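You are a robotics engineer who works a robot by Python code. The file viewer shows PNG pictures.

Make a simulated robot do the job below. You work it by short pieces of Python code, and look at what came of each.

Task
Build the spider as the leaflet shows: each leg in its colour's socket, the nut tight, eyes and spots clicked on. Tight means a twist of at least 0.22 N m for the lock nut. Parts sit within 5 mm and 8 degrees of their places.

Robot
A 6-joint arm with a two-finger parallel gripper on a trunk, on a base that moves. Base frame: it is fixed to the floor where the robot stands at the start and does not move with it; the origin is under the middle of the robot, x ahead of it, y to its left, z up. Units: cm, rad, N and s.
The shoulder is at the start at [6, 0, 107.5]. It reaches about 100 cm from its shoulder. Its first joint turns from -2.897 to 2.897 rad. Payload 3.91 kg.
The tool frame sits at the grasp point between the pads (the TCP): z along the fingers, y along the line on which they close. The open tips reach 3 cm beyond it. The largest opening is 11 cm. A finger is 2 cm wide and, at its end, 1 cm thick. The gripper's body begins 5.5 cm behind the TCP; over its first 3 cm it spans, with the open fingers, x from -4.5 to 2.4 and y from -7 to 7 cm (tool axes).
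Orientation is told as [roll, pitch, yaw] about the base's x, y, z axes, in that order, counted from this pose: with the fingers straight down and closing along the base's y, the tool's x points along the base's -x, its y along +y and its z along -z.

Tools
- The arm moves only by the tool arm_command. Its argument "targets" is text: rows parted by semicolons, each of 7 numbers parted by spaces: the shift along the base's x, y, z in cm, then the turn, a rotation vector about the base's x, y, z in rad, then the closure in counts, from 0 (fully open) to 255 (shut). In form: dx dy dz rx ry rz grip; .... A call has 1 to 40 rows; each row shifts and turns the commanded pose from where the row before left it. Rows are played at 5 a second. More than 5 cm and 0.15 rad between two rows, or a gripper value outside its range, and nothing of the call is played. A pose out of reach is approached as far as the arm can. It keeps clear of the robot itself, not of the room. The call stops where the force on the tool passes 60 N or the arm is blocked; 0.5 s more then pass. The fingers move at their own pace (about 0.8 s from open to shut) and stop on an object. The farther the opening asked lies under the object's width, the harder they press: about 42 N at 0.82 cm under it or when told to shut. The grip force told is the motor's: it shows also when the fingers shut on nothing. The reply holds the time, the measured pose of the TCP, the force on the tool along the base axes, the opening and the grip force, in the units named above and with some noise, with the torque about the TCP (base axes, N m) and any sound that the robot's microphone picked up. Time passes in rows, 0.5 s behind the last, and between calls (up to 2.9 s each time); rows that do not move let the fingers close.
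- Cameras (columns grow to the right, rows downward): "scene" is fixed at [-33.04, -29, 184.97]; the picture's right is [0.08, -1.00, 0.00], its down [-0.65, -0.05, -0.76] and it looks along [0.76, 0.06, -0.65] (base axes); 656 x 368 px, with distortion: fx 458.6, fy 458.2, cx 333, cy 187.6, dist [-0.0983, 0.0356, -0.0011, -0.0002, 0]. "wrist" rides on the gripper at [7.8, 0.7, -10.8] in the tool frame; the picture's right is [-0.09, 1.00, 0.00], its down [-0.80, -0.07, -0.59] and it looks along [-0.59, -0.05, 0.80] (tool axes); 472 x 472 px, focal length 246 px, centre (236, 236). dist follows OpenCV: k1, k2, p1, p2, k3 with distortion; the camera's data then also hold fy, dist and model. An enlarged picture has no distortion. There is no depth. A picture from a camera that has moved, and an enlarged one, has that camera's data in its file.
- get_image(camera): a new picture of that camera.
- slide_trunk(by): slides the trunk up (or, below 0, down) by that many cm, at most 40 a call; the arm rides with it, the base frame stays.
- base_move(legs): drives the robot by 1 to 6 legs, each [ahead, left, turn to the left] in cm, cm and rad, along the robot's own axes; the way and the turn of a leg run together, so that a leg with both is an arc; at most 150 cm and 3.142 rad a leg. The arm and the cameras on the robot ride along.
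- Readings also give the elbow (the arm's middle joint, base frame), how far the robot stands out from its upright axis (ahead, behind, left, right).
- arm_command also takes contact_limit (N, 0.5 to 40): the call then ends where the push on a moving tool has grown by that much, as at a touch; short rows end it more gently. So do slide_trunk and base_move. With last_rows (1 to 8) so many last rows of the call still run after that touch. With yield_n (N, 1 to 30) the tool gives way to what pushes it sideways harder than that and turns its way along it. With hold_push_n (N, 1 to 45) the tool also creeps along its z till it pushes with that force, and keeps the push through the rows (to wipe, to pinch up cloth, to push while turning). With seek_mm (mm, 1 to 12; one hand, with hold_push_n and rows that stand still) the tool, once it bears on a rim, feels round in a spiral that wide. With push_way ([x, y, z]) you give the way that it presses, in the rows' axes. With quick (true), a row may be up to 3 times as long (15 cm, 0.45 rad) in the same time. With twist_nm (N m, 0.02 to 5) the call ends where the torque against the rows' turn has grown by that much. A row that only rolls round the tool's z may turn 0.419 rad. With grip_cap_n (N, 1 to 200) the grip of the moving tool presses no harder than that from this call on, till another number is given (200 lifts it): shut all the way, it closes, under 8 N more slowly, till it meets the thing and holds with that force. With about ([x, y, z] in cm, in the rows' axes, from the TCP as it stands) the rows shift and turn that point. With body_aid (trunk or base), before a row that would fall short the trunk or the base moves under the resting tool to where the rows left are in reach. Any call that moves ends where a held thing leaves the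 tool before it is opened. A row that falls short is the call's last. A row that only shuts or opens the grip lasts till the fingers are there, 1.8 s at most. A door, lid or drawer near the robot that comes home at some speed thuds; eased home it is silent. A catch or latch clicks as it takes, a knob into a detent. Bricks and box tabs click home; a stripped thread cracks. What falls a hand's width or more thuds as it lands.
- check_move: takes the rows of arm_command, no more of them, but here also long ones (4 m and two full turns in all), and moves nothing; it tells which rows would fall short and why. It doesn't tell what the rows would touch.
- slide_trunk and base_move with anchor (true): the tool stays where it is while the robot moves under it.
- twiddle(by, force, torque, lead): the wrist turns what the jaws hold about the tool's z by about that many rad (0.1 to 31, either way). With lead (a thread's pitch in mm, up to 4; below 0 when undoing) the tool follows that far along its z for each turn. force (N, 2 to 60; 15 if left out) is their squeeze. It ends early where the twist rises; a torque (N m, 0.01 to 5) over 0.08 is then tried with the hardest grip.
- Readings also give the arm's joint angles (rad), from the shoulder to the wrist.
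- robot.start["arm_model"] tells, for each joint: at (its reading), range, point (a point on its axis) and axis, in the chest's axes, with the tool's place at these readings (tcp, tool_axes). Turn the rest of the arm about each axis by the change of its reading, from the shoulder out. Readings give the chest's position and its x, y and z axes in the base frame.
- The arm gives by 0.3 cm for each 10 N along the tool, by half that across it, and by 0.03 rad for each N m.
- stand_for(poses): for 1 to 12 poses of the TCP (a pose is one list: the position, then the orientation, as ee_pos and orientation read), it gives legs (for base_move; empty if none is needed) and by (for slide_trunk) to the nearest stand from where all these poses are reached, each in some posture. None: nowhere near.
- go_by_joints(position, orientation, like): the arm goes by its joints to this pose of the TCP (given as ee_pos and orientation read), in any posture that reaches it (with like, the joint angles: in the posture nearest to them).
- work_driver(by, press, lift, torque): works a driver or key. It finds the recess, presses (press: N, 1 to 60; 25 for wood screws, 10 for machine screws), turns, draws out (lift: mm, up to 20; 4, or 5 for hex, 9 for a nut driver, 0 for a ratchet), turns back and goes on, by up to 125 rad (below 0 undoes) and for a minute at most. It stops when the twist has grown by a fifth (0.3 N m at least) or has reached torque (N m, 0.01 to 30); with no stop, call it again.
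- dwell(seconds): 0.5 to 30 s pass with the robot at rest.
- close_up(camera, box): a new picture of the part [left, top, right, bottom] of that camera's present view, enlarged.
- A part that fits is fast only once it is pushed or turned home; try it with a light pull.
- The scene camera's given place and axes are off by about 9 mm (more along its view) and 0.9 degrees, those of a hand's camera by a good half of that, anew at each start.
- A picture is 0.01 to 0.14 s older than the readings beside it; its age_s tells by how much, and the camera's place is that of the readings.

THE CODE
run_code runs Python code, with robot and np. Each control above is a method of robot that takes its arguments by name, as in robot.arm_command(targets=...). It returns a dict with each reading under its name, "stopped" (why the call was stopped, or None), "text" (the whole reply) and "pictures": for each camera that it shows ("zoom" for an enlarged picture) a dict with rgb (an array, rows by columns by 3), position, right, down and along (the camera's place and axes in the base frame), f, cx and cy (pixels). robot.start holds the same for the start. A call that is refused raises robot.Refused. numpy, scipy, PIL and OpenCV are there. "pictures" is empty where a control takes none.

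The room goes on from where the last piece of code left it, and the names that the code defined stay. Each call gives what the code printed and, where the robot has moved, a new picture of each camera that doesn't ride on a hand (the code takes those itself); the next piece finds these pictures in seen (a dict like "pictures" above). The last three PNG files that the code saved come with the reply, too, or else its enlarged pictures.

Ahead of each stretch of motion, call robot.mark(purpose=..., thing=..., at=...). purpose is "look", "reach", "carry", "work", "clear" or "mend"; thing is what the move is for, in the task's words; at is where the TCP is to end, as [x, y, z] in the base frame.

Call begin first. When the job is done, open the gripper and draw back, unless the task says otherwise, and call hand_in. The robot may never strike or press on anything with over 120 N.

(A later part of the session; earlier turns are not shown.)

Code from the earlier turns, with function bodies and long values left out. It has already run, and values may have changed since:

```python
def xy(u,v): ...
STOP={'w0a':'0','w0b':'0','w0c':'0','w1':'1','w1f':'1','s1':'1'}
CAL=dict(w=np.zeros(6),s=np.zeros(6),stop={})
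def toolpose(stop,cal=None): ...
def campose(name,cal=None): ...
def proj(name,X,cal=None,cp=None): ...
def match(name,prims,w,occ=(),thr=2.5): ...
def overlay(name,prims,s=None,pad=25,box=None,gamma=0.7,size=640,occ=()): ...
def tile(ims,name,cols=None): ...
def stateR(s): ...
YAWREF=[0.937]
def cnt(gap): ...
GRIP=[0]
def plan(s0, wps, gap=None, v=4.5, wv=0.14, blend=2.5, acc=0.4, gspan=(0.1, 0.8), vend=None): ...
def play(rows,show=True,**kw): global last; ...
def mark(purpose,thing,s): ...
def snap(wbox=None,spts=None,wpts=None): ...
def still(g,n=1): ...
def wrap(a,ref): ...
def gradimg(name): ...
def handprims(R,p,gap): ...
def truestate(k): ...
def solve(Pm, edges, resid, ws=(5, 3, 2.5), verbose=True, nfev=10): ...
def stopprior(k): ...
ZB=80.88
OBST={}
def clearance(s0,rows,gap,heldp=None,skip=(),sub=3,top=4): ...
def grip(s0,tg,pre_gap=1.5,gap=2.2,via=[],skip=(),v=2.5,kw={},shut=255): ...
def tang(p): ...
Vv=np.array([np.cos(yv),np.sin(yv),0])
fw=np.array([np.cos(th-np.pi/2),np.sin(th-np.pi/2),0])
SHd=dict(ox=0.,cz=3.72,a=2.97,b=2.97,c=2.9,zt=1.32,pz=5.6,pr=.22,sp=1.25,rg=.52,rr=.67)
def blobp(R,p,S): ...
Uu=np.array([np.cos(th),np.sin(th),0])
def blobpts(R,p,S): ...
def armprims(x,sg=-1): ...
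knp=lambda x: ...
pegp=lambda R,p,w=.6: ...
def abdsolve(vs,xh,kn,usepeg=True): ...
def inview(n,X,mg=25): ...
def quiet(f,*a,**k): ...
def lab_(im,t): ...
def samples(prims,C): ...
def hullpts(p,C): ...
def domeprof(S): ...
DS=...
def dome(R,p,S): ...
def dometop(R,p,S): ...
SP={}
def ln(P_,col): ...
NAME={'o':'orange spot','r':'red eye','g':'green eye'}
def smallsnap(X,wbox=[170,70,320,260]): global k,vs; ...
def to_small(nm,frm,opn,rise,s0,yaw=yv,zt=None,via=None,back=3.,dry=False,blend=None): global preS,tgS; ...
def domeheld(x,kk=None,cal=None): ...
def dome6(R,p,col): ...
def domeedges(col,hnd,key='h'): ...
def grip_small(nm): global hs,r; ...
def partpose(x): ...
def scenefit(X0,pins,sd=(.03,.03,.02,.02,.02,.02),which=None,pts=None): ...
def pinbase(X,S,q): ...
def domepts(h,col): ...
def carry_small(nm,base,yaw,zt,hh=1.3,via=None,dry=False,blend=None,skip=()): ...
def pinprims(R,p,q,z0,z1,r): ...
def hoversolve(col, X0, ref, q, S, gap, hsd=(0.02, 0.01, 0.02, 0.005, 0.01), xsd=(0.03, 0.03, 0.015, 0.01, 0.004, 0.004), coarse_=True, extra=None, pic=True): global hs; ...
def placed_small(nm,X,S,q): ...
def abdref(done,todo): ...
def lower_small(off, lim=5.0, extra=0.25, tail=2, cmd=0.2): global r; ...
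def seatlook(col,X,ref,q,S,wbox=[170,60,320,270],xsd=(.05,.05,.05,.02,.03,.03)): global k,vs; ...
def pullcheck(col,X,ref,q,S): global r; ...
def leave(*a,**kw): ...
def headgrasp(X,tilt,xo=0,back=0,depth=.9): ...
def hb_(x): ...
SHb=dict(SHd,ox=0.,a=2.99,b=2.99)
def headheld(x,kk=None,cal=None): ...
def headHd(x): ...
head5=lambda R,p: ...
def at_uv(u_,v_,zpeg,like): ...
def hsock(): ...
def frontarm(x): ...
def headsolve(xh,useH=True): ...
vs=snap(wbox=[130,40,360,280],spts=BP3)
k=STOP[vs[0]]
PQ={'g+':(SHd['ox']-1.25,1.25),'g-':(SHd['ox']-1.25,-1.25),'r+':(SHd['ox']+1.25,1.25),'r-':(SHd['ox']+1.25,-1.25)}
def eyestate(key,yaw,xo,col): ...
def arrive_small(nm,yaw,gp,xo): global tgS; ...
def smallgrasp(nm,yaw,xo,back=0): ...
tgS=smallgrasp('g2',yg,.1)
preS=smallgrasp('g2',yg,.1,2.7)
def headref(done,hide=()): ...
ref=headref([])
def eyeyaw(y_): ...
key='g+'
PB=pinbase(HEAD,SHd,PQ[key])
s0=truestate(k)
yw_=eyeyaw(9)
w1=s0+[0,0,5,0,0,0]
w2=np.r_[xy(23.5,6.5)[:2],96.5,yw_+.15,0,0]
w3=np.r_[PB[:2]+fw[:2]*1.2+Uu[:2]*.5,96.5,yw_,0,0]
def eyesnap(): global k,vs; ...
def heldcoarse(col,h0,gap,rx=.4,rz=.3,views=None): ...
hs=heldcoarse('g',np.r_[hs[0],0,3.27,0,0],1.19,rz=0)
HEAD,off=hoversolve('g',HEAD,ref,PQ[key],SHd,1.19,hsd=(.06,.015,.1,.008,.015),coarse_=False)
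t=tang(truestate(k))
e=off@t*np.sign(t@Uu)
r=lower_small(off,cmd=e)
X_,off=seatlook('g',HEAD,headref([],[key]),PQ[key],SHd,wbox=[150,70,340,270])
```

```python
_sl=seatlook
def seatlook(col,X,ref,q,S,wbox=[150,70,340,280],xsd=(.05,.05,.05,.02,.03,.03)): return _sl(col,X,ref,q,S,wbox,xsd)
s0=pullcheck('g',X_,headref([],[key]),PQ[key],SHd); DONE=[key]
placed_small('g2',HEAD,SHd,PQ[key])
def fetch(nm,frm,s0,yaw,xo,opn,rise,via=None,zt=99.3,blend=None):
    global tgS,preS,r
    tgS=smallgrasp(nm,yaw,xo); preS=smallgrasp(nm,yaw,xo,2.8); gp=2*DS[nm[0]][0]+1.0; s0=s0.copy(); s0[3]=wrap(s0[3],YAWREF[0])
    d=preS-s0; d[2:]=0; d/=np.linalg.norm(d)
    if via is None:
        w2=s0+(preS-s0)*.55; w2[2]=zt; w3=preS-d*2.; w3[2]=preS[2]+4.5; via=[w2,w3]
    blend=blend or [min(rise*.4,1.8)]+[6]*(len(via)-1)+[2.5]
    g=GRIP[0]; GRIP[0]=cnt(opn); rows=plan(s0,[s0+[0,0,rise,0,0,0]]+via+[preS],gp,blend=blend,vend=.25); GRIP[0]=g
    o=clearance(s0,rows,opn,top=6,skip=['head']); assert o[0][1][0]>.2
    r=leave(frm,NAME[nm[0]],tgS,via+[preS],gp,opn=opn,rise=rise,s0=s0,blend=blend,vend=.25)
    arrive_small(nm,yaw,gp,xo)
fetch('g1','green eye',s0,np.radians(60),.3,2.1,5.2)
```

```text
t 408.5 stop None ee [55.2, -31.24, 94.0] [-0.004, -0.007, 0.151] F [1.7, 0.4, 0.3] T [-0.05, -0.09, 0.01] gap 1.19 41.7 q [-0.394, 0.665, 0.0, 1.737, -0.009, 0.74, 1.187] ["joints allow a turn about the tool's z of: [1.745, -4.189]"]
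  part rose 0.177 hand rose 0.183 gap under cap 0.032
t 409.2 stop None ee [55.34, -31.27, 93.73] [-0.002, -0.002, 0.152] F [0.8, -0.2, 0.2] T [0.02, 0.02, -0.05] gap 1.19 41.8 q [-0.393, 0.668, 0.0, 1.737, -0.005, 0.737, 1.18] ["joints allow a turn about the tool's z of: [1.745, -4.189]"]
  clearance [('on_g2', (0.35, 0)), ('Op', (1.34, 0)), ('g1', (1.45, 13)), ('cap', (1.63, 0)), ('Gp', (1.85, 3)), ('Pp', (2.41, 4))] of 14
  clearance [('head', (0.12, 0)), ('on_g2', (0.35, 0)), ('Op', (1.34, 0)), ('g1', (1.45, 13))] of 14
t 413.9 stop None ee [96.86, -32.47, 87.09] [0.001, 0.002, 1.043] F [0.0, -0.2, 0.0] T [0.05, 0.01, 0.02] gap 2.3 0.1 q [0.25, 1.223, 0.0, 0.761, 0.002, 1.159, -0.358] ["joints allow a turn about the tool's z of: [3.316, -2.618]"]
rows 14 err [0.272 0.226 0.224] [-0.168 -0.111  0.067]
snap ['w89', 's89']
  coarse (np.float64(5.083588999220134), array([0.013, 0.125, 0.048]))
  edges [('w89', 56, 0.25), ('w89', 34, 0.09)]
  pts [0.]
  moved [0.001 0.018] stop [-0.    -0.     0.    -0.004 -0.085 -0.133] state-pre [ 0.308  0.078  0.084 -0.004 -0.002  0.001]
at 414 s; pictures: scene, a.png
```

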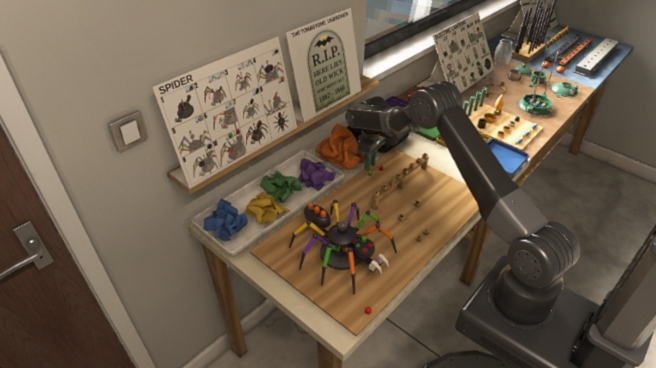

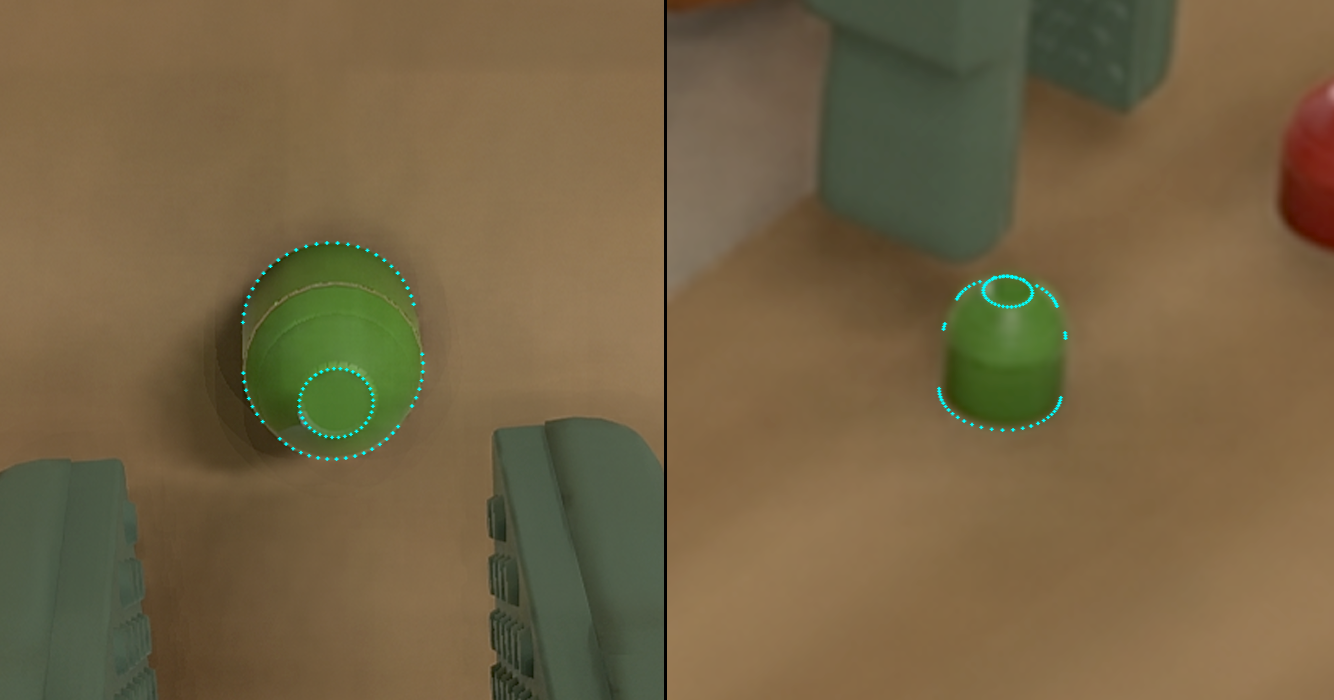

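```python
def grip_small(nm):
    global hs,r
    col=nm[0]; R2=2*DS[col][0]; s0=truestate(k); tg=tgS.copy(); t=tang(tg); e=(tg-s0)[:3]@t
    tg[:3]-=t*np.sign(e)*min(abs(e)*.8,.06)
    r=grip(s0,tg,pre_gap=R2+.6,gap=R2+1.,v=2.)
    X=np.r_[SP[nm],ZB]; smallsnap(X,[195,140,300,260]); hnd=handprims(*toolpose(k),r['finger_gap'])
    R,p=toolpose(k); h0=np.r_[R.T@(X-p),0,0]; h0[1]=0; h0[2]-=.1; h0=heldcoarse(col,h0,r['finger_gap'],rz=0)
    Pd,sg=solve({'stop:'+k:stopprior(k),'h':(h0,h0,np.array([.1,.02,.12,.01,.015]))},domeedges(col,hnd),lambda P,cal:[(domeheld(P['h'],k,cal)[1][2]-ZB)/.02],ws=(6,4,3,2.5))
    hs=Pd['h']; print('  held',hs[:3],np.degrees(hs[3:]),sg['h'],'stop',Pd['stop:'+k]-stopprior(k)[1])
    tile([overlay(vs[0],dome6(*domeheld(hs),col),size=600,pad=100),overlay(vs[1],dome6(*domeheld(hs),col),size=600,pad=40)],'b.png')
def bring(nm,key,y_,via=None,blend=None,hh=1.6):
    global HEAD,ref,off,r,PB
    ref=headref(DONE); HEAD=scenefit(HEAD,ref,sd=(.03,.03,.02,.03,.01,.01)); PB=pinbase(HEAD,SHd,PQ[key]); s0=truestate(k); yw_=eyeyaw(y_)
    Rt=stateR([0,0,0,yw_,0,0]); hv=np.r_[PB-Rt@[hs[0],0,hs[2]],yw_,0,0]; d=hv-s0; d[2:]=0; d/=np.linalg.norm(d)
    if via is None:
        w1=s0+[0,0,6.5,0,0,0]; w2=s0+(hv-s0)*.5; w2[2]=99.6; w3=hv-d*1.2; w3[2]=99.; via=[w1,w2,w3]; blend=[3,6,2.2]
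    else: via=via(s0,hv)
    r=carry_small(nm,PB,yw_,0,hh=hh,via=via,blend=blend)
    eyesnap(); HEAD,off=hoversolve(nm[0],HEAD,ref,PQ[key],SHd,r['finger_gap'],hsd=(.03,.01,.04,.005,.01))
grip_small('g1')
assert 1.1<r['finger_gap']<1.4 and .15<hs[0]<.55 and 3<hs[2]<3.5
key='g-'; bring('g1',key,99)
```

```text
clearance [('board', (0.2, 3)), ('g1', (0.37, 1)), ('r1', (1.85, 3)), ('tub', (5.57, 0))] of 4
t 415.9 stop None ee [96.33, -32.66, 83.98] [0.005, 0.008, 1.053] F [-0.6, -0.2, -0.6] T [0.0, 0.0, 0.0] gap 1.21 42.0 q [0.248, 1.26, 0.0, 0.775, 0.002, 1.112, -0.365] ['mean force: [0.03, -0.07, -0.03]', "joints allow a turn about the tool's z of: [3.316, -2.618]"]
snap ['w90', 's90']
  heldcoarse (np.float64(197.56549246133224), (np.float64(0.05000000000000038), 0))
  edges [('w90', 34, 0.09), ('w90', 33, 0.63), ('s90', 2, 0.23)]
  pts [0.3]
  held [0.118 0.001 3.013] [ 0.087 -0.002] [0.017 0.006 0.036 0.006 0.007] stop [-0.    -0.     0.     0.001 -0.006 -0.072]
Traceback (most recent call last):
  File "code172", line 21, in <module>
    assert 1.1<r['finger_gap']<1.4 and .15<hs[0]<.55 and 3<hs[2]<3.5
           ^^^^^^^^^^^^^^^^^^^^^^^^^^^^^^^^^^^^^^^^^^^^^^^^^^^^^^^^^
AssertionError
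at 416 s; pictures: scene, b.png
```

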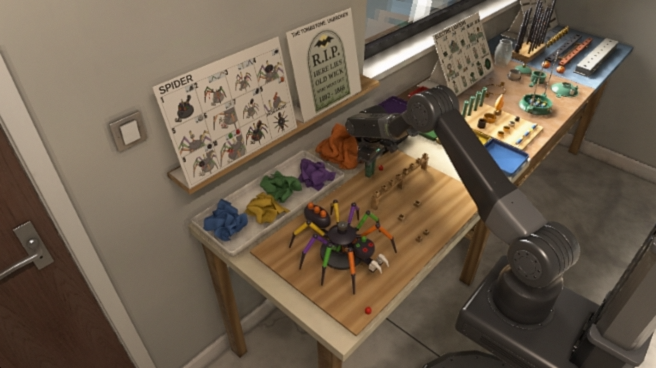

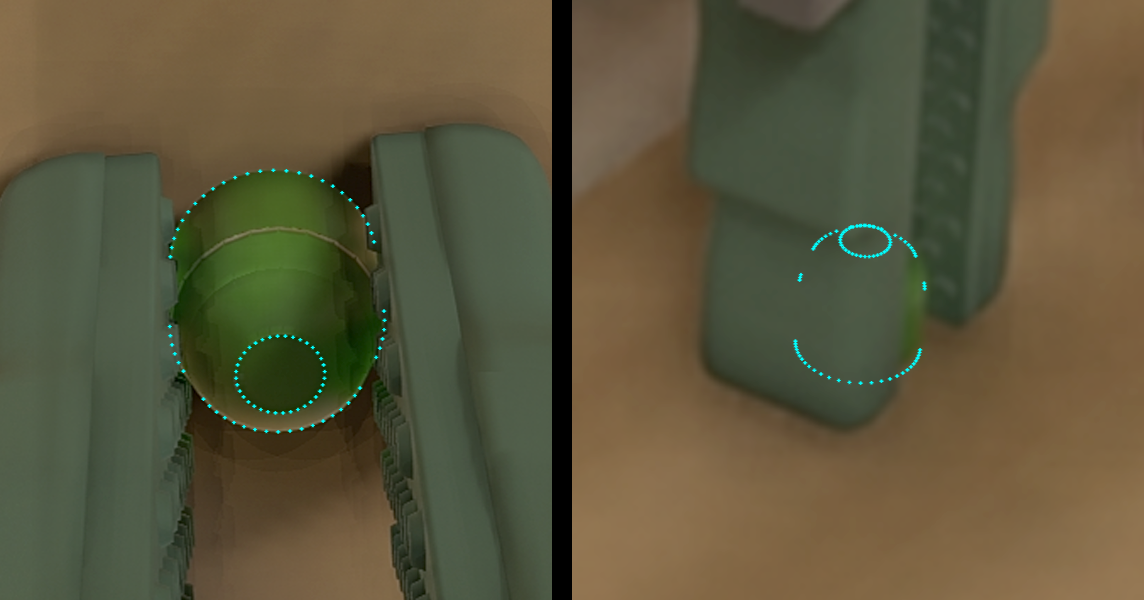

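```python
key='g-'; bring('g1',key,104)
```

```text
edges [('sT', 335, 0.15)]
  pts [0.]
  part [-0.028  0.    -0.013] [0.087 0.051 0.089]
  clearance [('on_g2', (0.28, 14)), ('head', (0.99, 14)), ('Om', (1.66, 14)), ('Gp', (2.16, 9)), ('cap', (2.53, 14)), ('r1', (2.6, 0))] of 15
Traceback (most recent call last):
  File "code175", line 2, in <module>
    key='g-'; bring('g1',key,104)
              ~~~~~^^^^^^^^^^^^^^
  File "code172", line 18, in bring
    r=carry_small(nm,PB,yw_,0,hh=hh,via=via,blend=blend)
  File "code148", line 16, in carry_small
    assert o[0][1][0]>.3
           ^^^^^^^^^^^^^
AssertionError
at 416 s; pictures: 2274_zoom.png, 2275_zoom.png, 2276_zoom.png
```

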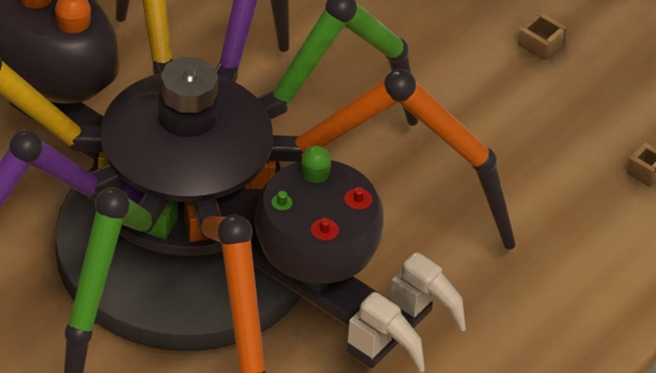

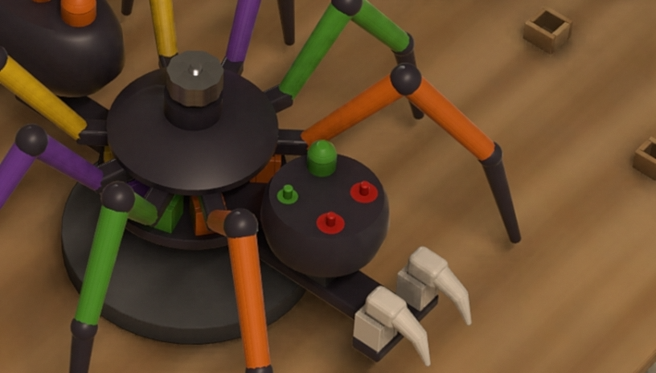

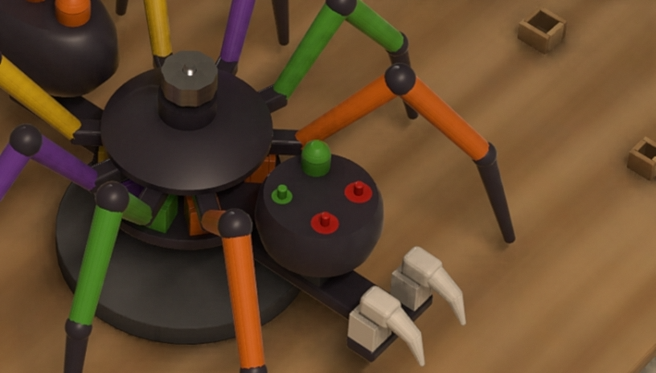

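```python
for y_ in (94,99,104,109,114,119):
    yw_=eyeyaw(y_); Rt=stateR([0,0,0,yw_,0,0]); hv=np.r_[PB-Rt@[hs[0],0,hs[2]],yw_,0,0]
    for gp_ in (1.25,2.0):
        print(y_,gp_,end=''); clearance(hv+[0,0,1,0,0,0],[[0,0,-1,0,0,0,255]],gp_,skip=['head'],top=4)
```

```text
94 1.25  clearance [('on_g2', (0.14, 0)), ('cap', (1.11, 0)), ('Om', (1.14, 0)), ('body', (2.93, 0))] of 1
94 2.0  clearance [('on_g2', (0.08, 0)), ('cap', (0.96, 0)), ('Om', (1.05, 0)), ('nut', (2.8, 0))] of 1
99 1.25  clearance [('on_g2', (0.25, 0)), ('cap', (1.11, 0)), ('Om', (1.26, 0)), ('body', (2.86, 0))] of 1
99 2.0  clearance [('on_g2', (0.24, 0)), ('cap', (0.94, 0)), ('Om', (1.2, 0)), ('nut', (2.7, 0))] of 1
104 1.25  clearance [('on_g2', (0.39, 0)), ('cap', (1.11, 0)), ('Om', (1.39, 0)), ('body', (2.79, 0))] of 1
104 2.0  clearance [('on_g2', (0.39, 0)), ('cap', (0.93, 0)), ('Om', (1.36, 0)), ('nut', (2.64, 0))] of 1
109 1.25  clearance [('on_g2', (0.52, 0)), ('cap', (1.14, 0)), ('Om', (1.52, 0)), ('body', (2.74, 0))] of 1
109 2.0  clearance [('on_g2', (0.52, 0)), ('cap', (0.94, 0)), ('Om', (1.52, 0)), ('nut', (2.61, 0))] of 1
114 1.25  clearance [('on_g2', (0.64, 0)), ('cap', (1.17, 0)), ('Om', (1.58, 0)), ('body', (2.69, 0))] of 1
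114 2.0  clearance [('on_g2', (0.64, 0)), ('cap', (0.96, 0)), ('Om', (1.61, 0)), ('nut', (2.62, 0))] of 1
119 1.25  clearance [('on_g2', (0.74, 0)), ('cap', (1.22, 0)), ('Om', (1.63, 0)), ('body', (2.67, 0))] of 1
119 2.0  clearance [('on_g2', (0.74, 0)), ('cap', (0.99, 0)), ('Om', (1.71, 0)), ('body', (2.6, 0))] of 1
at 416 s; pictures: none, as the robot has not moved
```

```python
key='g-'; bring('g1',key,109)
```

```text
edges [('sT', 335, 0.16)]
  pts [0.]
  part [-0.011 -0.001 -0.005] [ 0.015  0.091 -0.114]
  clearance [('on_g2', (0.4, 14)), ('head', (0.99, 14)), ('Om', (1.76, 14)), ('Gp', (2.14, 9)), ('cap', (2.53, 14)), ('Pp', (2.56, 9))] of 15
  clearance [('on_g2', (0.4, 14)), ('head', (0.99, 14)), ('Om', (1.76, 14)), ('Gp', (2.14, 9))] of 15
t 419.9 stop None ee [53.49, -29.61, 95.31] [0.006, -0.003, 1.891] F [-0.4, 0.1, 0.1] T [-0.01, 0.0, -0.03] gap 1.21 41.6 q [-0.438, 0.648, 0.0, 1.702, 0.005, 0.789, -0.52] ["joints allow a turn about the tool's z of: [3.491, -2.443]"]
snap ['w91', 's91']
  coarse (np.float64(4.9197167963387285), array([-0.029,  0.109,  0.04 ]))
  edges [('w91', 34, 0.14), ('w91', 31, 0.41), ('s91', 0, 0), ('w91', 334, 0.32), ('s91', 246, 0.15)]
  pts [0.]
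  held [0.126 0.001 3.006] [0.126 0.063] part moved [-0.005  0.007  0.002] [ 0.05  -0.022 -0.078] stop [-0.    -0.    -0.     0.028 -0.104 -0.024]
  OFF [0.261 0.005 1.763] u,v 0.20513416495612458 0.16192677823292959 axis diff [ 0.084 -0.373]
at 420 s; pictures: scene, a.png
```

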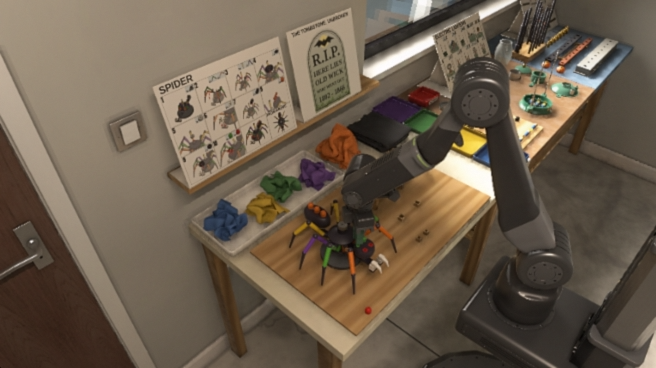

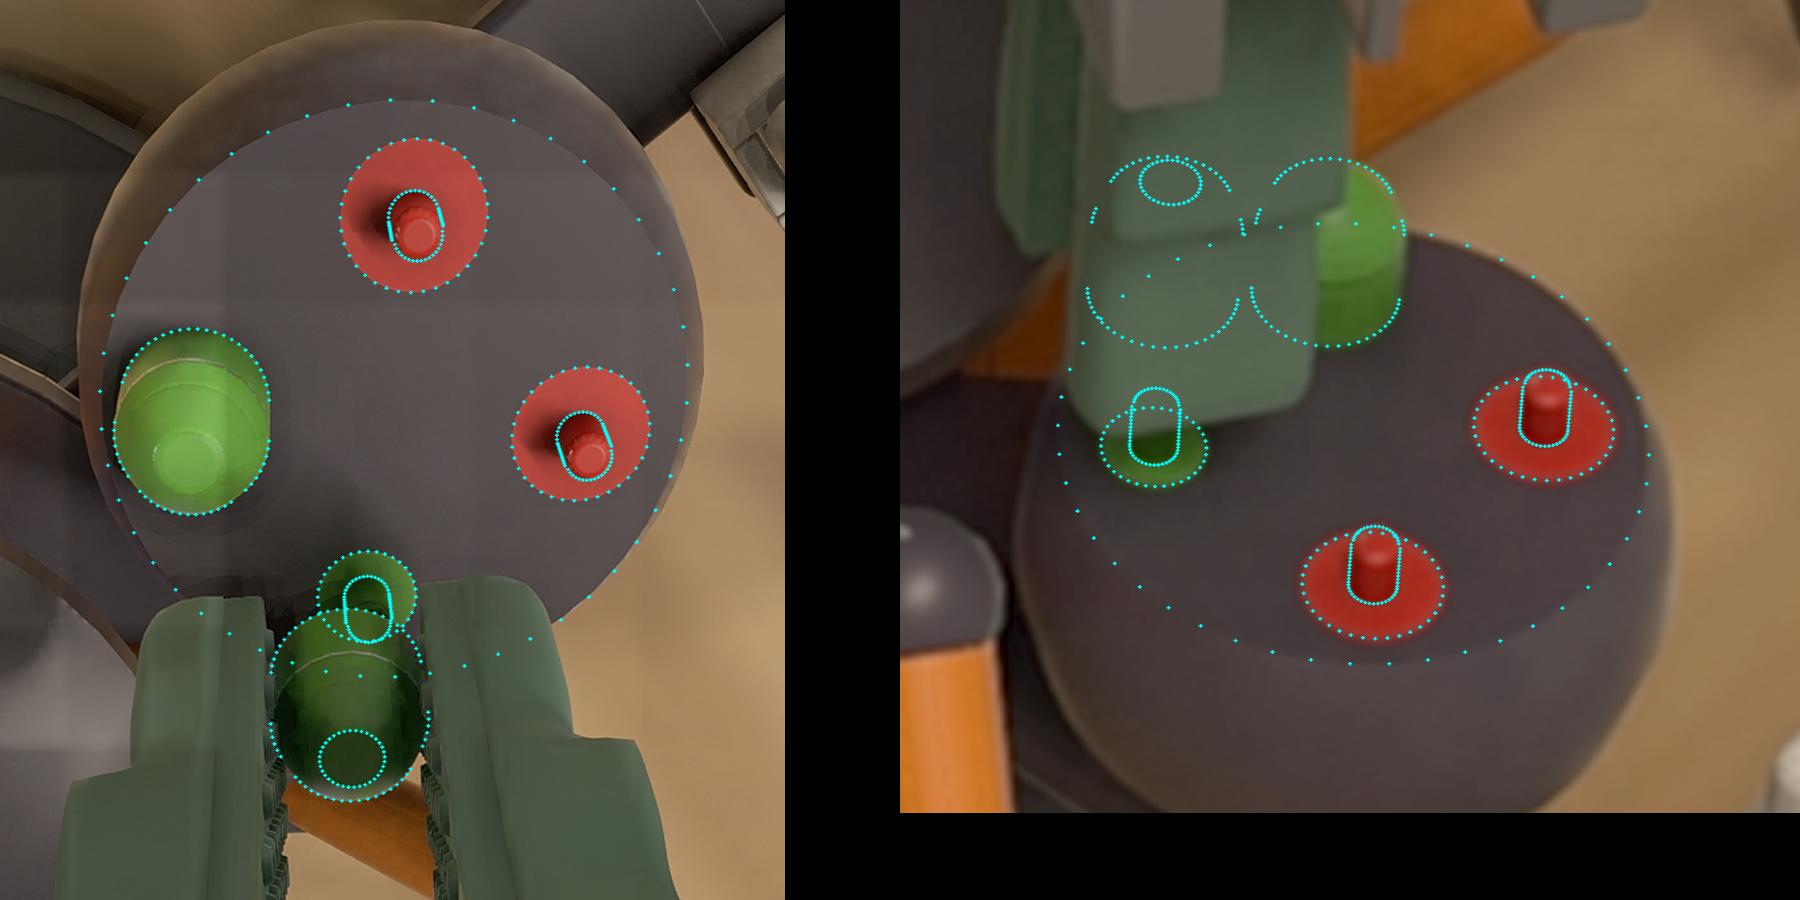

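```python
mark('work','green eye',truestate(k)-[*off,0,0,0])
r=lower_small(off)
X_,off=seatlook('g',HEAD,headref(DONE,[key]),PQ[key],SHd)
```

```text
shift [-0.245 -0.011  0.   ]
t 422.0 stop stopped in row 8: the force on the tool changed by as much as was asked; the commanded pose now lies on the row's line, as far along as the tool got ee [53.25, -29.76, 94.28] [0.002, -0.004, 1.893] F [0.2, 0.9, -0.6] T [-0.02, 0.0, -0.02] gap 1.21 42.3 q [-0.445, 0.668, 0.0, 1.717, 0.003, 0.752, -0.513] ["joints allow a turn about the tool's z of: [3.491, -2.443]", "stopped in row 8: the force on the tool changed by as much as was asked; the commanded pose now lies on the row's line, as far along as the tool got"]
snap ['w92', 's92']
  coarse (np.float64(4.740227859433806), array([0.053, 0.035, 0.003]))
  edges [('w92', 35, 0.09), ('w92', 30, 0.39), ('s92', 0, 0), ('w92', 276, 0.35), ('s92', 207, 0.17)]
  pts [0.]
  held [0.125 0.001 3.011] [0.162 0.089] part moved [-0.008 -0.073  0.005] [ 0.397 -0.105  0.307] stop [ 0.     0.    -0.    -0.093 -0.068 -0.095]
  OFF [-0.03  -0.035  0.565] u,v -0.002537875827546655 -0.04582882957597117 axis diff [ 0.199 -0.621]
  hand moved [-0.347 -0.114 -1.193]
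at 422 s; pictures: scene, a.png
```

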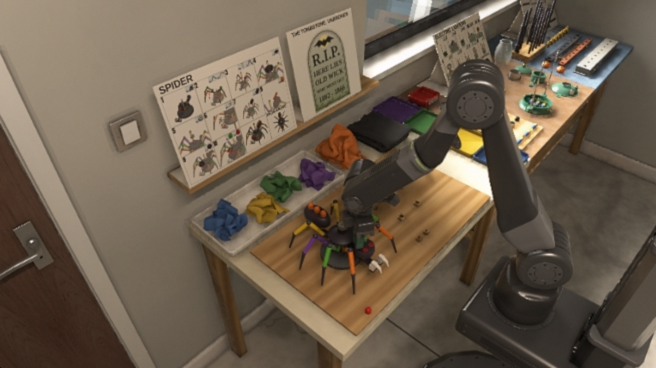

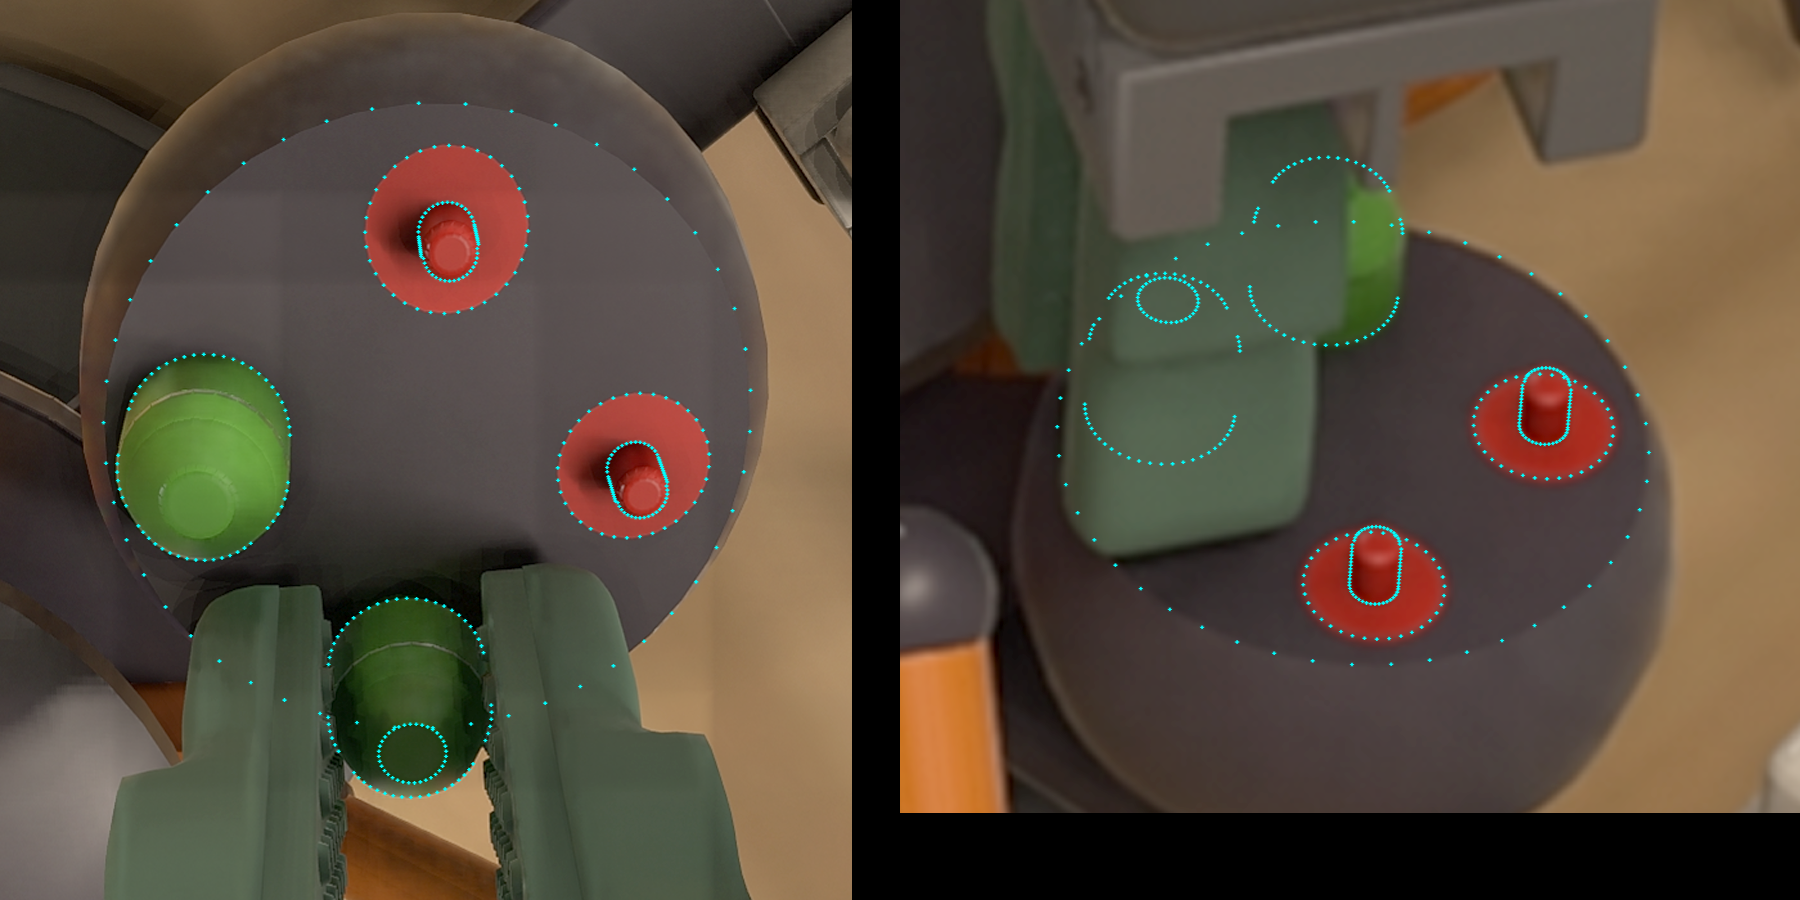

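```python
print(SHd)
Rh,ph=domeheld(hs); o0=ph-pinbase(HEAD,SHd,PQ[key]); print(o0,o0@Uu,o0@Vv)
d=-o0.copy(); d[2]=0; g=GRIP[0]
mark('work','green eye',truestate(k)-[*o0,0,0,0])
rows=[list(d*.95)+[0,0,0,g]]+[[0,0,-.12,0,0,0,g]]*3+[[0,0,-.09,0,0,0,g]]*5+still(g,2)
r=play(rows,contact_limit=5)
X_,off=seatlook('g',HEAD,headref(DONE,[key]),PQ[key],SHd)
```

```text
{'ox': -0.048, 'cz': np.float64(3.7306772147889147), 'a': np.float64(2.976266916079383), 'b': np.float64(2.976266916079383), 'c': np.float64(2.901699238371001), 'zt': np.float64(1.3269487770997779), 'pz': np.float64(5.648206834242896), 'pr': np.float64(0.21776690823277414), 'sp': np.float64(1.253191791073169), 'rg': np.float64(0.47525715268728635), 'rr': np.float64(0.6287229589247358)}
[-0.078 -0.101  0.565] -0.0006378126845501562 -0.12774158216849166
t 424.4 stop stopped in row 9: the force on the tool changed by as much as was asked; the commanded pose now lies on the row's line, as far along as the tool got ee [53.19, -29.76, 93.71] [0.003, -0.003, 1.893] F [0.5, -0.6, 0.1] T [-0.03, 0.03, 0.0] gap 1.21 41.9 q [-0.443, 0.679, 0.0, 1.716, 0.003, 0.744, -0.515] ["joints allow a turn about the tool's z of: [3.491, -2.443]", 'heard: snap', "stopped in row 9: the force on the tool changed by as much as was asked; the commanded pose now lies on the row's line, as far along as the tool got"]
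snap ['w93', 's93']
  coarse (np.float64(4.773904958996695), array([0.038, 0.089, 0.024]))
  edges [('w93', 34, 0.16), ('w93', 33, 0.34), ('s93', 0, 0), ('w93', 276, 0.35), ('s93', 200, 0.16)]
  pts [0.]
  held [ 0.115 -0.001  3.022] [0.253 0.272] part moved [-0.017 -0.018 -0.006] [0.384 0.165 0.014] stop [ 0.    -0.    -0.    -0.039 -0.096 -0.044]
  OFF [ 0.007 -0.02   0.072] u,v 0.017772702587374813 -0.011355178897012064 axis diff [-0.171 -0.812]
  hand moved [ 0.067  0.067 -0.493]
at 424 s; pictures: scene, a.png
```

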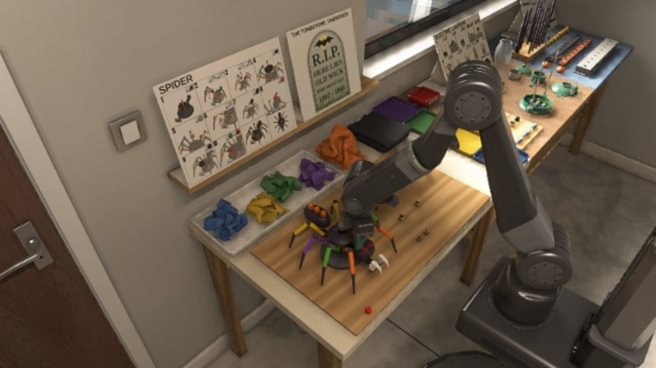

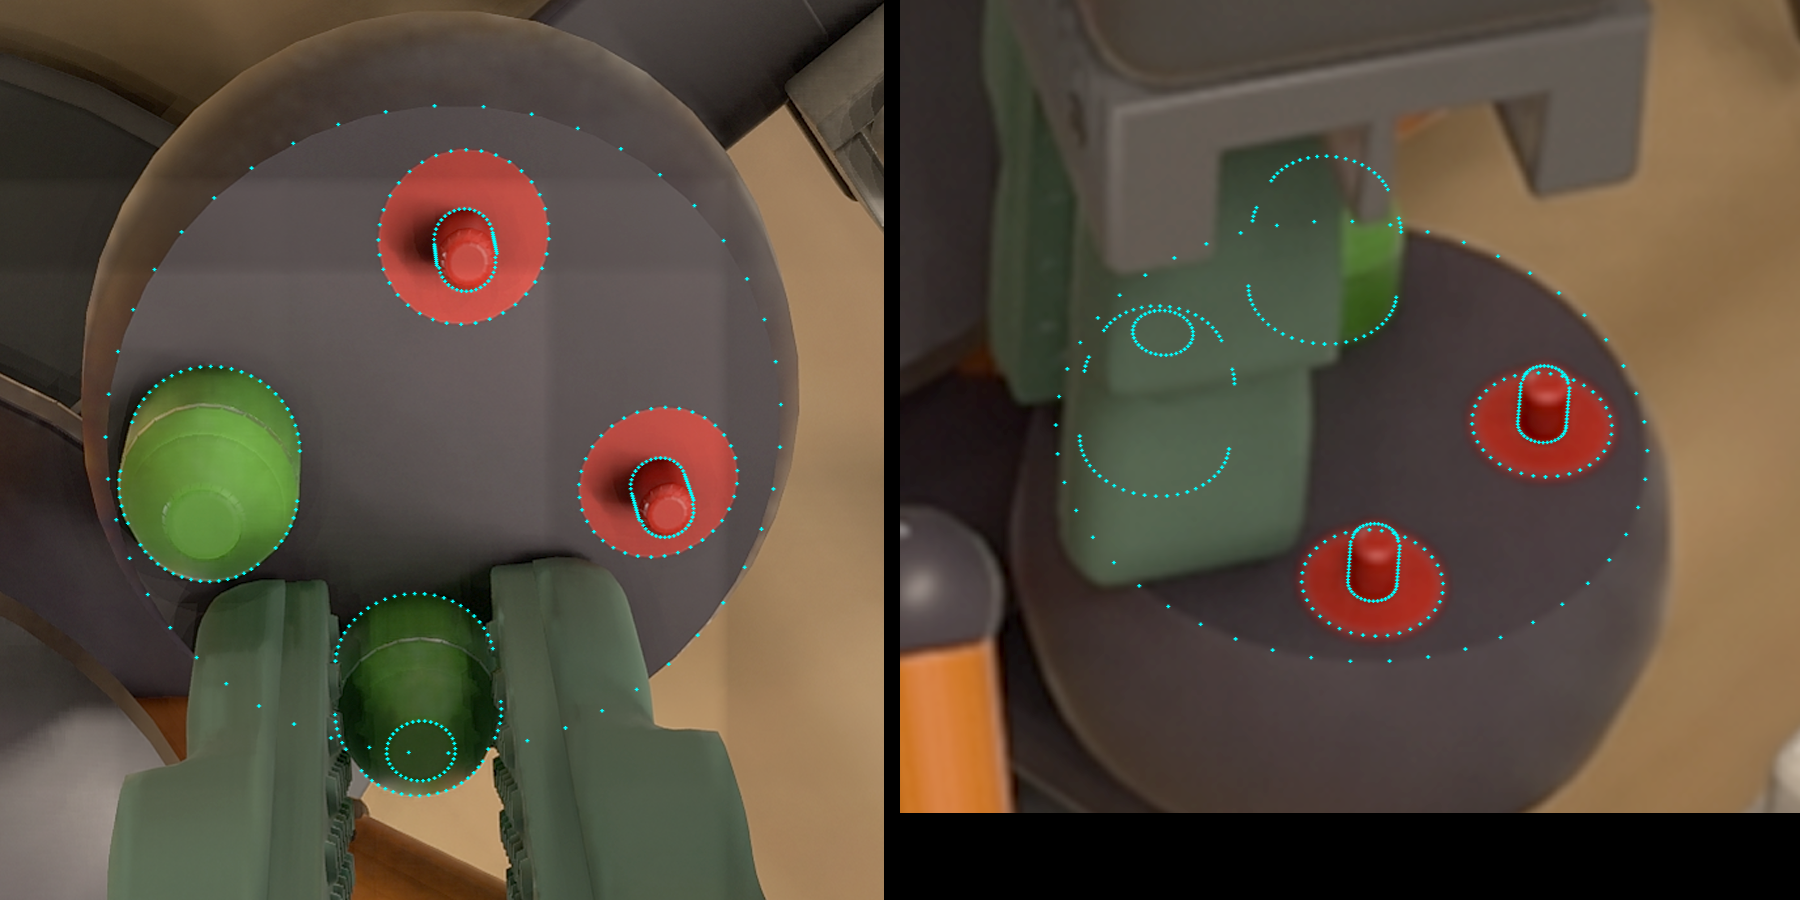

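```python
s0=pullcheck('g',X_,headref(DONE,[key]),PQ[key],SHd)
DONE.append(key); placed_small('g1',HEAD,SHd,PQ[key]); print(s0,np.degrees(s0[3:]),YAWREF)
```

```text
t 425.2 stop None ee [53.32, -29.7, 93.84] [0.003, -0.003, 1.893] F [0.5, -0.9, -1.4] T [-0.05, 0.03, -0.02] gap 1.21 42.0 q [-0.443, 0.675, 0.0, 1.716, 0.005, 0.747, -0.517] ["joints allow a turn about the tool's z of: [3.491, -2.443]"]
  part rose 0.178 hand rose 0.183 gap under cap 0.071
t 426.1 stop None ee [53.32, -29.79, 93.82] [0.002, -0.003, 1.893] F [0.4, -0.2, 0.0] T [-0.02, -0.04, 0.0] gap 1.21 41.8 q [-0.445, 0.679, 0.0, 1.717, 0.002, 0.742, -0.511] ["joints allow a turn about the tool's z of: [3.491, -2.443]"]
[ 53.193 -29.779  93.627   1.893   0.004   0.002] [108.436   0.243   0.128] [np.float64(1.8992865896290492)]
at 426 s; pictures: scene, a.png
```

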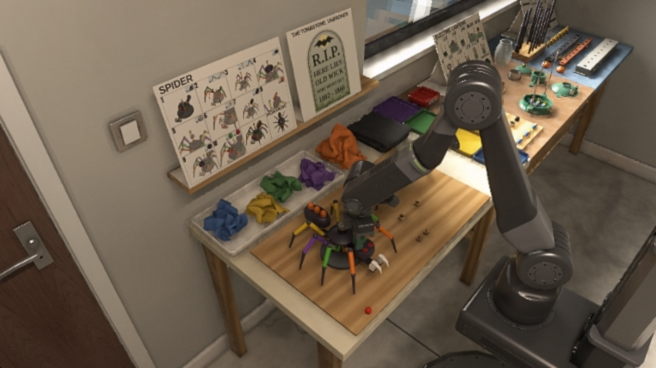

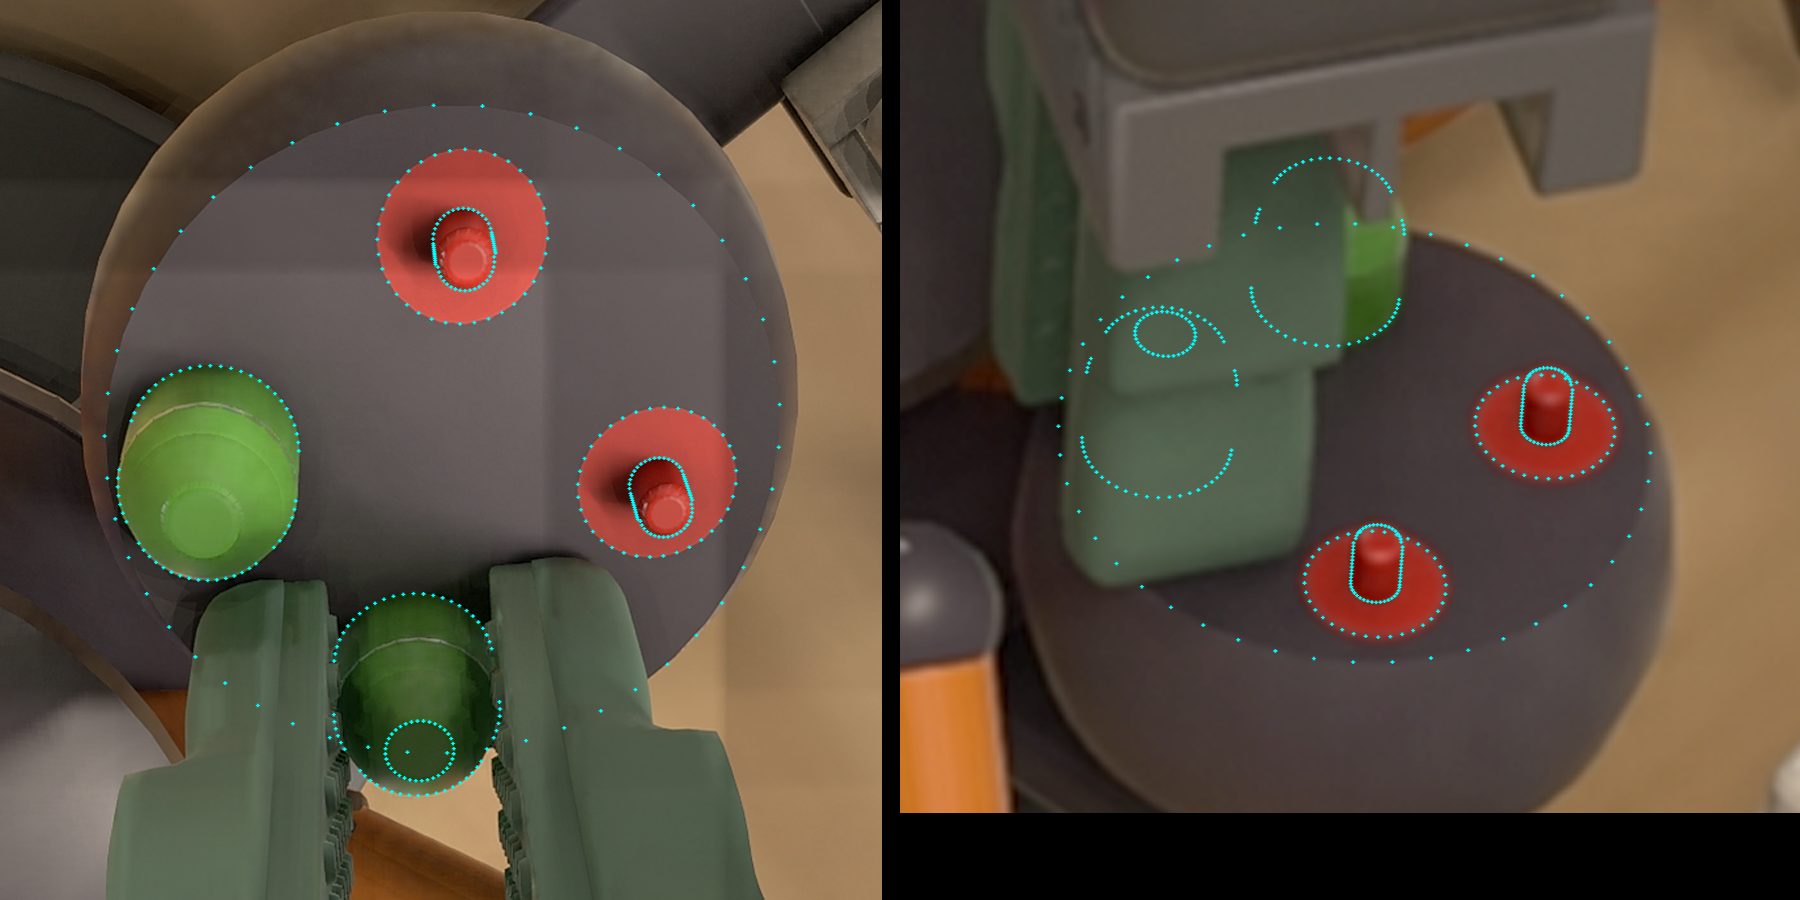

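```python
zt=SHd['cz']+SHd['zt']
OBST['pin_r+']=[('cyl',pinbase(HEAD,SHd,PQ['r+'])+[0,0,.3],.22,.3)]
def tryeye(key_,ys,xos):
    PB_=pinbase(HEAD,SHd,PQ[key_])
    for y_ in ys:
        for xo in xos:
            yw_=eyeyaw(y_); Rt=stateR([0,0,0,yw_,0,0]); hv=np.r_[PB_-Rt@[xo,0,3.1],yw_,0,0]
            print(y_,xo,end=''); clearance(hv+[0,0,1,0,0,0],[[0,0,-1,0,0,0,255]],2.4,skip=['head'],top=4)
tryeye('r-',(9,179,189,194,199,204),(.15,.4))
print('other side'); tryeye('r-',(-11,-1,9,19,29),(-.4,))
OBST.pop('pin_r+'); placed_small('r1',HEAD,SHd,PQ['r-'])
print('r+'); tryeye('r+',(89,94,99,104,109),(-.3,-.5))
OBST.pop('on_r1')
```

```text
9 0.15  clearance [('on_g1', (-0.04, 0)), ('pin_r+', (0.39, 0)), ('Om', (1.3, 0)), ('on_g2', (2.01, 0))] of 1
9 0.4  clearance [('on_g1', (-0.29, 0)), ('pin_r+', (0.15, 0)), ('Om', (1.41, 0)), ('on_g2', (1.78, 0))] of 1
179 0.15  clearance [('on_g1', (-0.07, 0)), ('pin_r+', (0.97, 0)), ('Om', (1.26, 0)), ('on_g2', (2.06, 0))] of 1
179 0.4  clearance [('on_g1', (0.18, 0)), ('Om', (1.11, 0)), ('pin_r+', (1.22, 0)), ('Fm', (2.23, 0))] of 1
189 0.15  clearance [('on_g1', (0.26, 0)), ('pin_r+', (0.69, 0)), ('Om', (1.19, 0)), ('on_g2', (2.28, 0))] of 1
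189 0.4  clearance [('on_g1', (0.51, 0)), ('pin_r+', (0.94, 0)), ('Om', (1.07, 0)), ('Fm', (2.26, 0))] of 1
194 0.15  clearance [('on_g1', (0.41, 0)), ('pin_r+', (0.53, 0)), ('Om', (1.17, 0)), ('on_g2', (2.16, 0))] of 1
194 0.4  clearance [('on_g1', (0.65, 0)), ('pin_r+', (0.78, 0)), ('Om', (1.09, 0)), ('Fm', (2.3, 0))] of 1
199 0.15  clearance [('pin_r+', (0.36, 0)), ('on_g1', (0.53, 0)), ('Om', (1.2, 0)), ('on_g2', (2.04, 0))] of 1
199 0.4  clearance [('pin_r+', (0.61, 0)), ('on_g1', (0.78, 0)), ('Om', (1.17, 0)), ('on_g2', (2.28, 0))] of 1
204 0.15  clearance [('pin_r+', (0.17, 0)), ('on_g1', (0.65, 0)), ('Om', (1.28, 0)), ('on_g2', (1.92, 0))] of 1
204 0.4  clearance [('pin_r+', (0.42, 0)), ('on_g1', (0.9, 0)), ('Om', (1.28, 0)), ('on_g2', (2.17, 0))] of 1
other side
-11 -0.4  clearance [('on_g1', (-0.2, 0)), ('Om', (1.3, 0)), ('pin_r+', (1.45, 0)), ('on_g2', (2.09, 0))] of 1
-1 -0.4  clearance [('on_g1', (0.18, 0)), ('Om', (1.11, 0)), ('pin_r+', (1.22, 0)), ('Fm', (2.23, 0))] of 1
9 -0.4  clearance [('on_g1', (0.51, 0)), ('pin_r+', (0.94, 0)), ('Om', (1.07, 0)), ('Fm', (2.26, 0))] of 1
19 -0.4  clearance [('pin_r+', (0.61, 0)), ('on_g1', (0.78, 0)), ('Om', (1.17, 0)), ('on_g2', (2.28, 0))] of 1
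29 -0.4  clearance [('pin_r+', (0.23, 0)), ('on_g1', (1.01, 0)), ('Om', (1.35, 0)), ('on_g2', (2.06, 0))] of 1
r+
89 -0.3  clearance [('on_r1', (-0.14, 0)), ('on_g2', (0.65, 0)), ('Op', (1.23, 0)), ('on_g1', (2.18, 0))] of 1
89 -0.5  clearance [('on_r1', (0.06, 0)), ('on_g2', (0.85, 0)), ('Op', (1.2, 0)), ('Fp', (2.32, 0))] of 1
94 -0.3  clearance [('on_r1', (0.03, 0)), ('on_g2', (0.52, 0)), ('Op', (1.18, 0)), ('on_g1', (2.29, 0))] of 1
94 -0.5  clearance [('on_r1', (0.23, 0)), ('on_g2', (0.72, 0)), ('Op', (1.12, 0)), ('Fp', (2.28, 0))] of 1
99 -0.3  clearance [('on_r1', (0.19, 0)), ('on_g2', (0.37, 0)), ('Op', (1.2, 0)), ('Fp', (2.28, 0))] of 1
99 -0.5  clearance [('on_r1', (0.39, 0)), ('on_g2', (0.57, 0)), ('Op', (1.09, 0)), ('Fp', (2.24, 0))] of 1
104 -0.3  clearance [('on_g2', (0.2, 0)), ('on_r1', (0.34, 0)), ('Op', (1.2, 0)), ('Fp', (2.24, 0))] of 1
104 -0.5  clearance [('on_g2', (0.4, 0)), ('on_r1', (0.53, 0)), ('Op', (1.11, 0)), ('Fp', (2.22, 0))] of 1
109 -0.3  clearance [('on_g2', (0.04, 0)), ('on_r1', (0.46, 0)), ('Op', (1.25, 0)), ('on_g1', (2.16, 0))] of 1
109 -0.5  clearance [('on_g2', (0.23, 0)), ('on_r1', (0.66, 0)), ('Op', (1.13, 0)), ('Fp', (2.22, 0))] of 1
at 426 s; pictures: none, as the robot has not moved
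```

```python
fetch('r1','green eye',s0,np.radians(148),.42,2.0,5.2)
```

```text
clearance [('on_g1', (0.31, 0)), ('on_g2', (0.47, 0)), ('r1', (1.4, 14)), ('Om', (1.56, 0)), ('cap', (1.56, 0)), ('Gp', (1.81, 4))] of 15
  clearance [('head', (0.05, 0)), ('on_g1', (0.31, 0)), ('on_g2', (0.47, 0)), ('r1', (1.4, 14))] of 15
t 430.5 stop None ee [99.73, -36.47, 86.86] [0.004, 0.0, 2.589] F [-0.2, 0.0, 0.6] T [-0.04, 0.01, 0.01] gap 2.78 0.1 q [0.321, 1.237, 0.0, 0.738, 0.0, 1.166, -1.972] ["joints allow a turn about the tool's z of: [4.887, -1.047]"]
rows 15 err [-0.019 -0.036 -0.02 ] [0.336 0.157 0.167]
snap ['w95', 's95']
  coarse (np.float64(4.9584423679246745), array([-0.153,  0.038,  0.066]))
  edges [('w95', 56, 0.33), ('w95', 36, 0.51)]
  pts [0.]
  moved [-0.027  0.009] stop [-0.    -0.001  0.     0.126 -0.041 -0.073] state-pre [ 0.177 -0.051 -0.093  0.006  0.001  0.003]
at 430 s; pictures: scene, a.png
```

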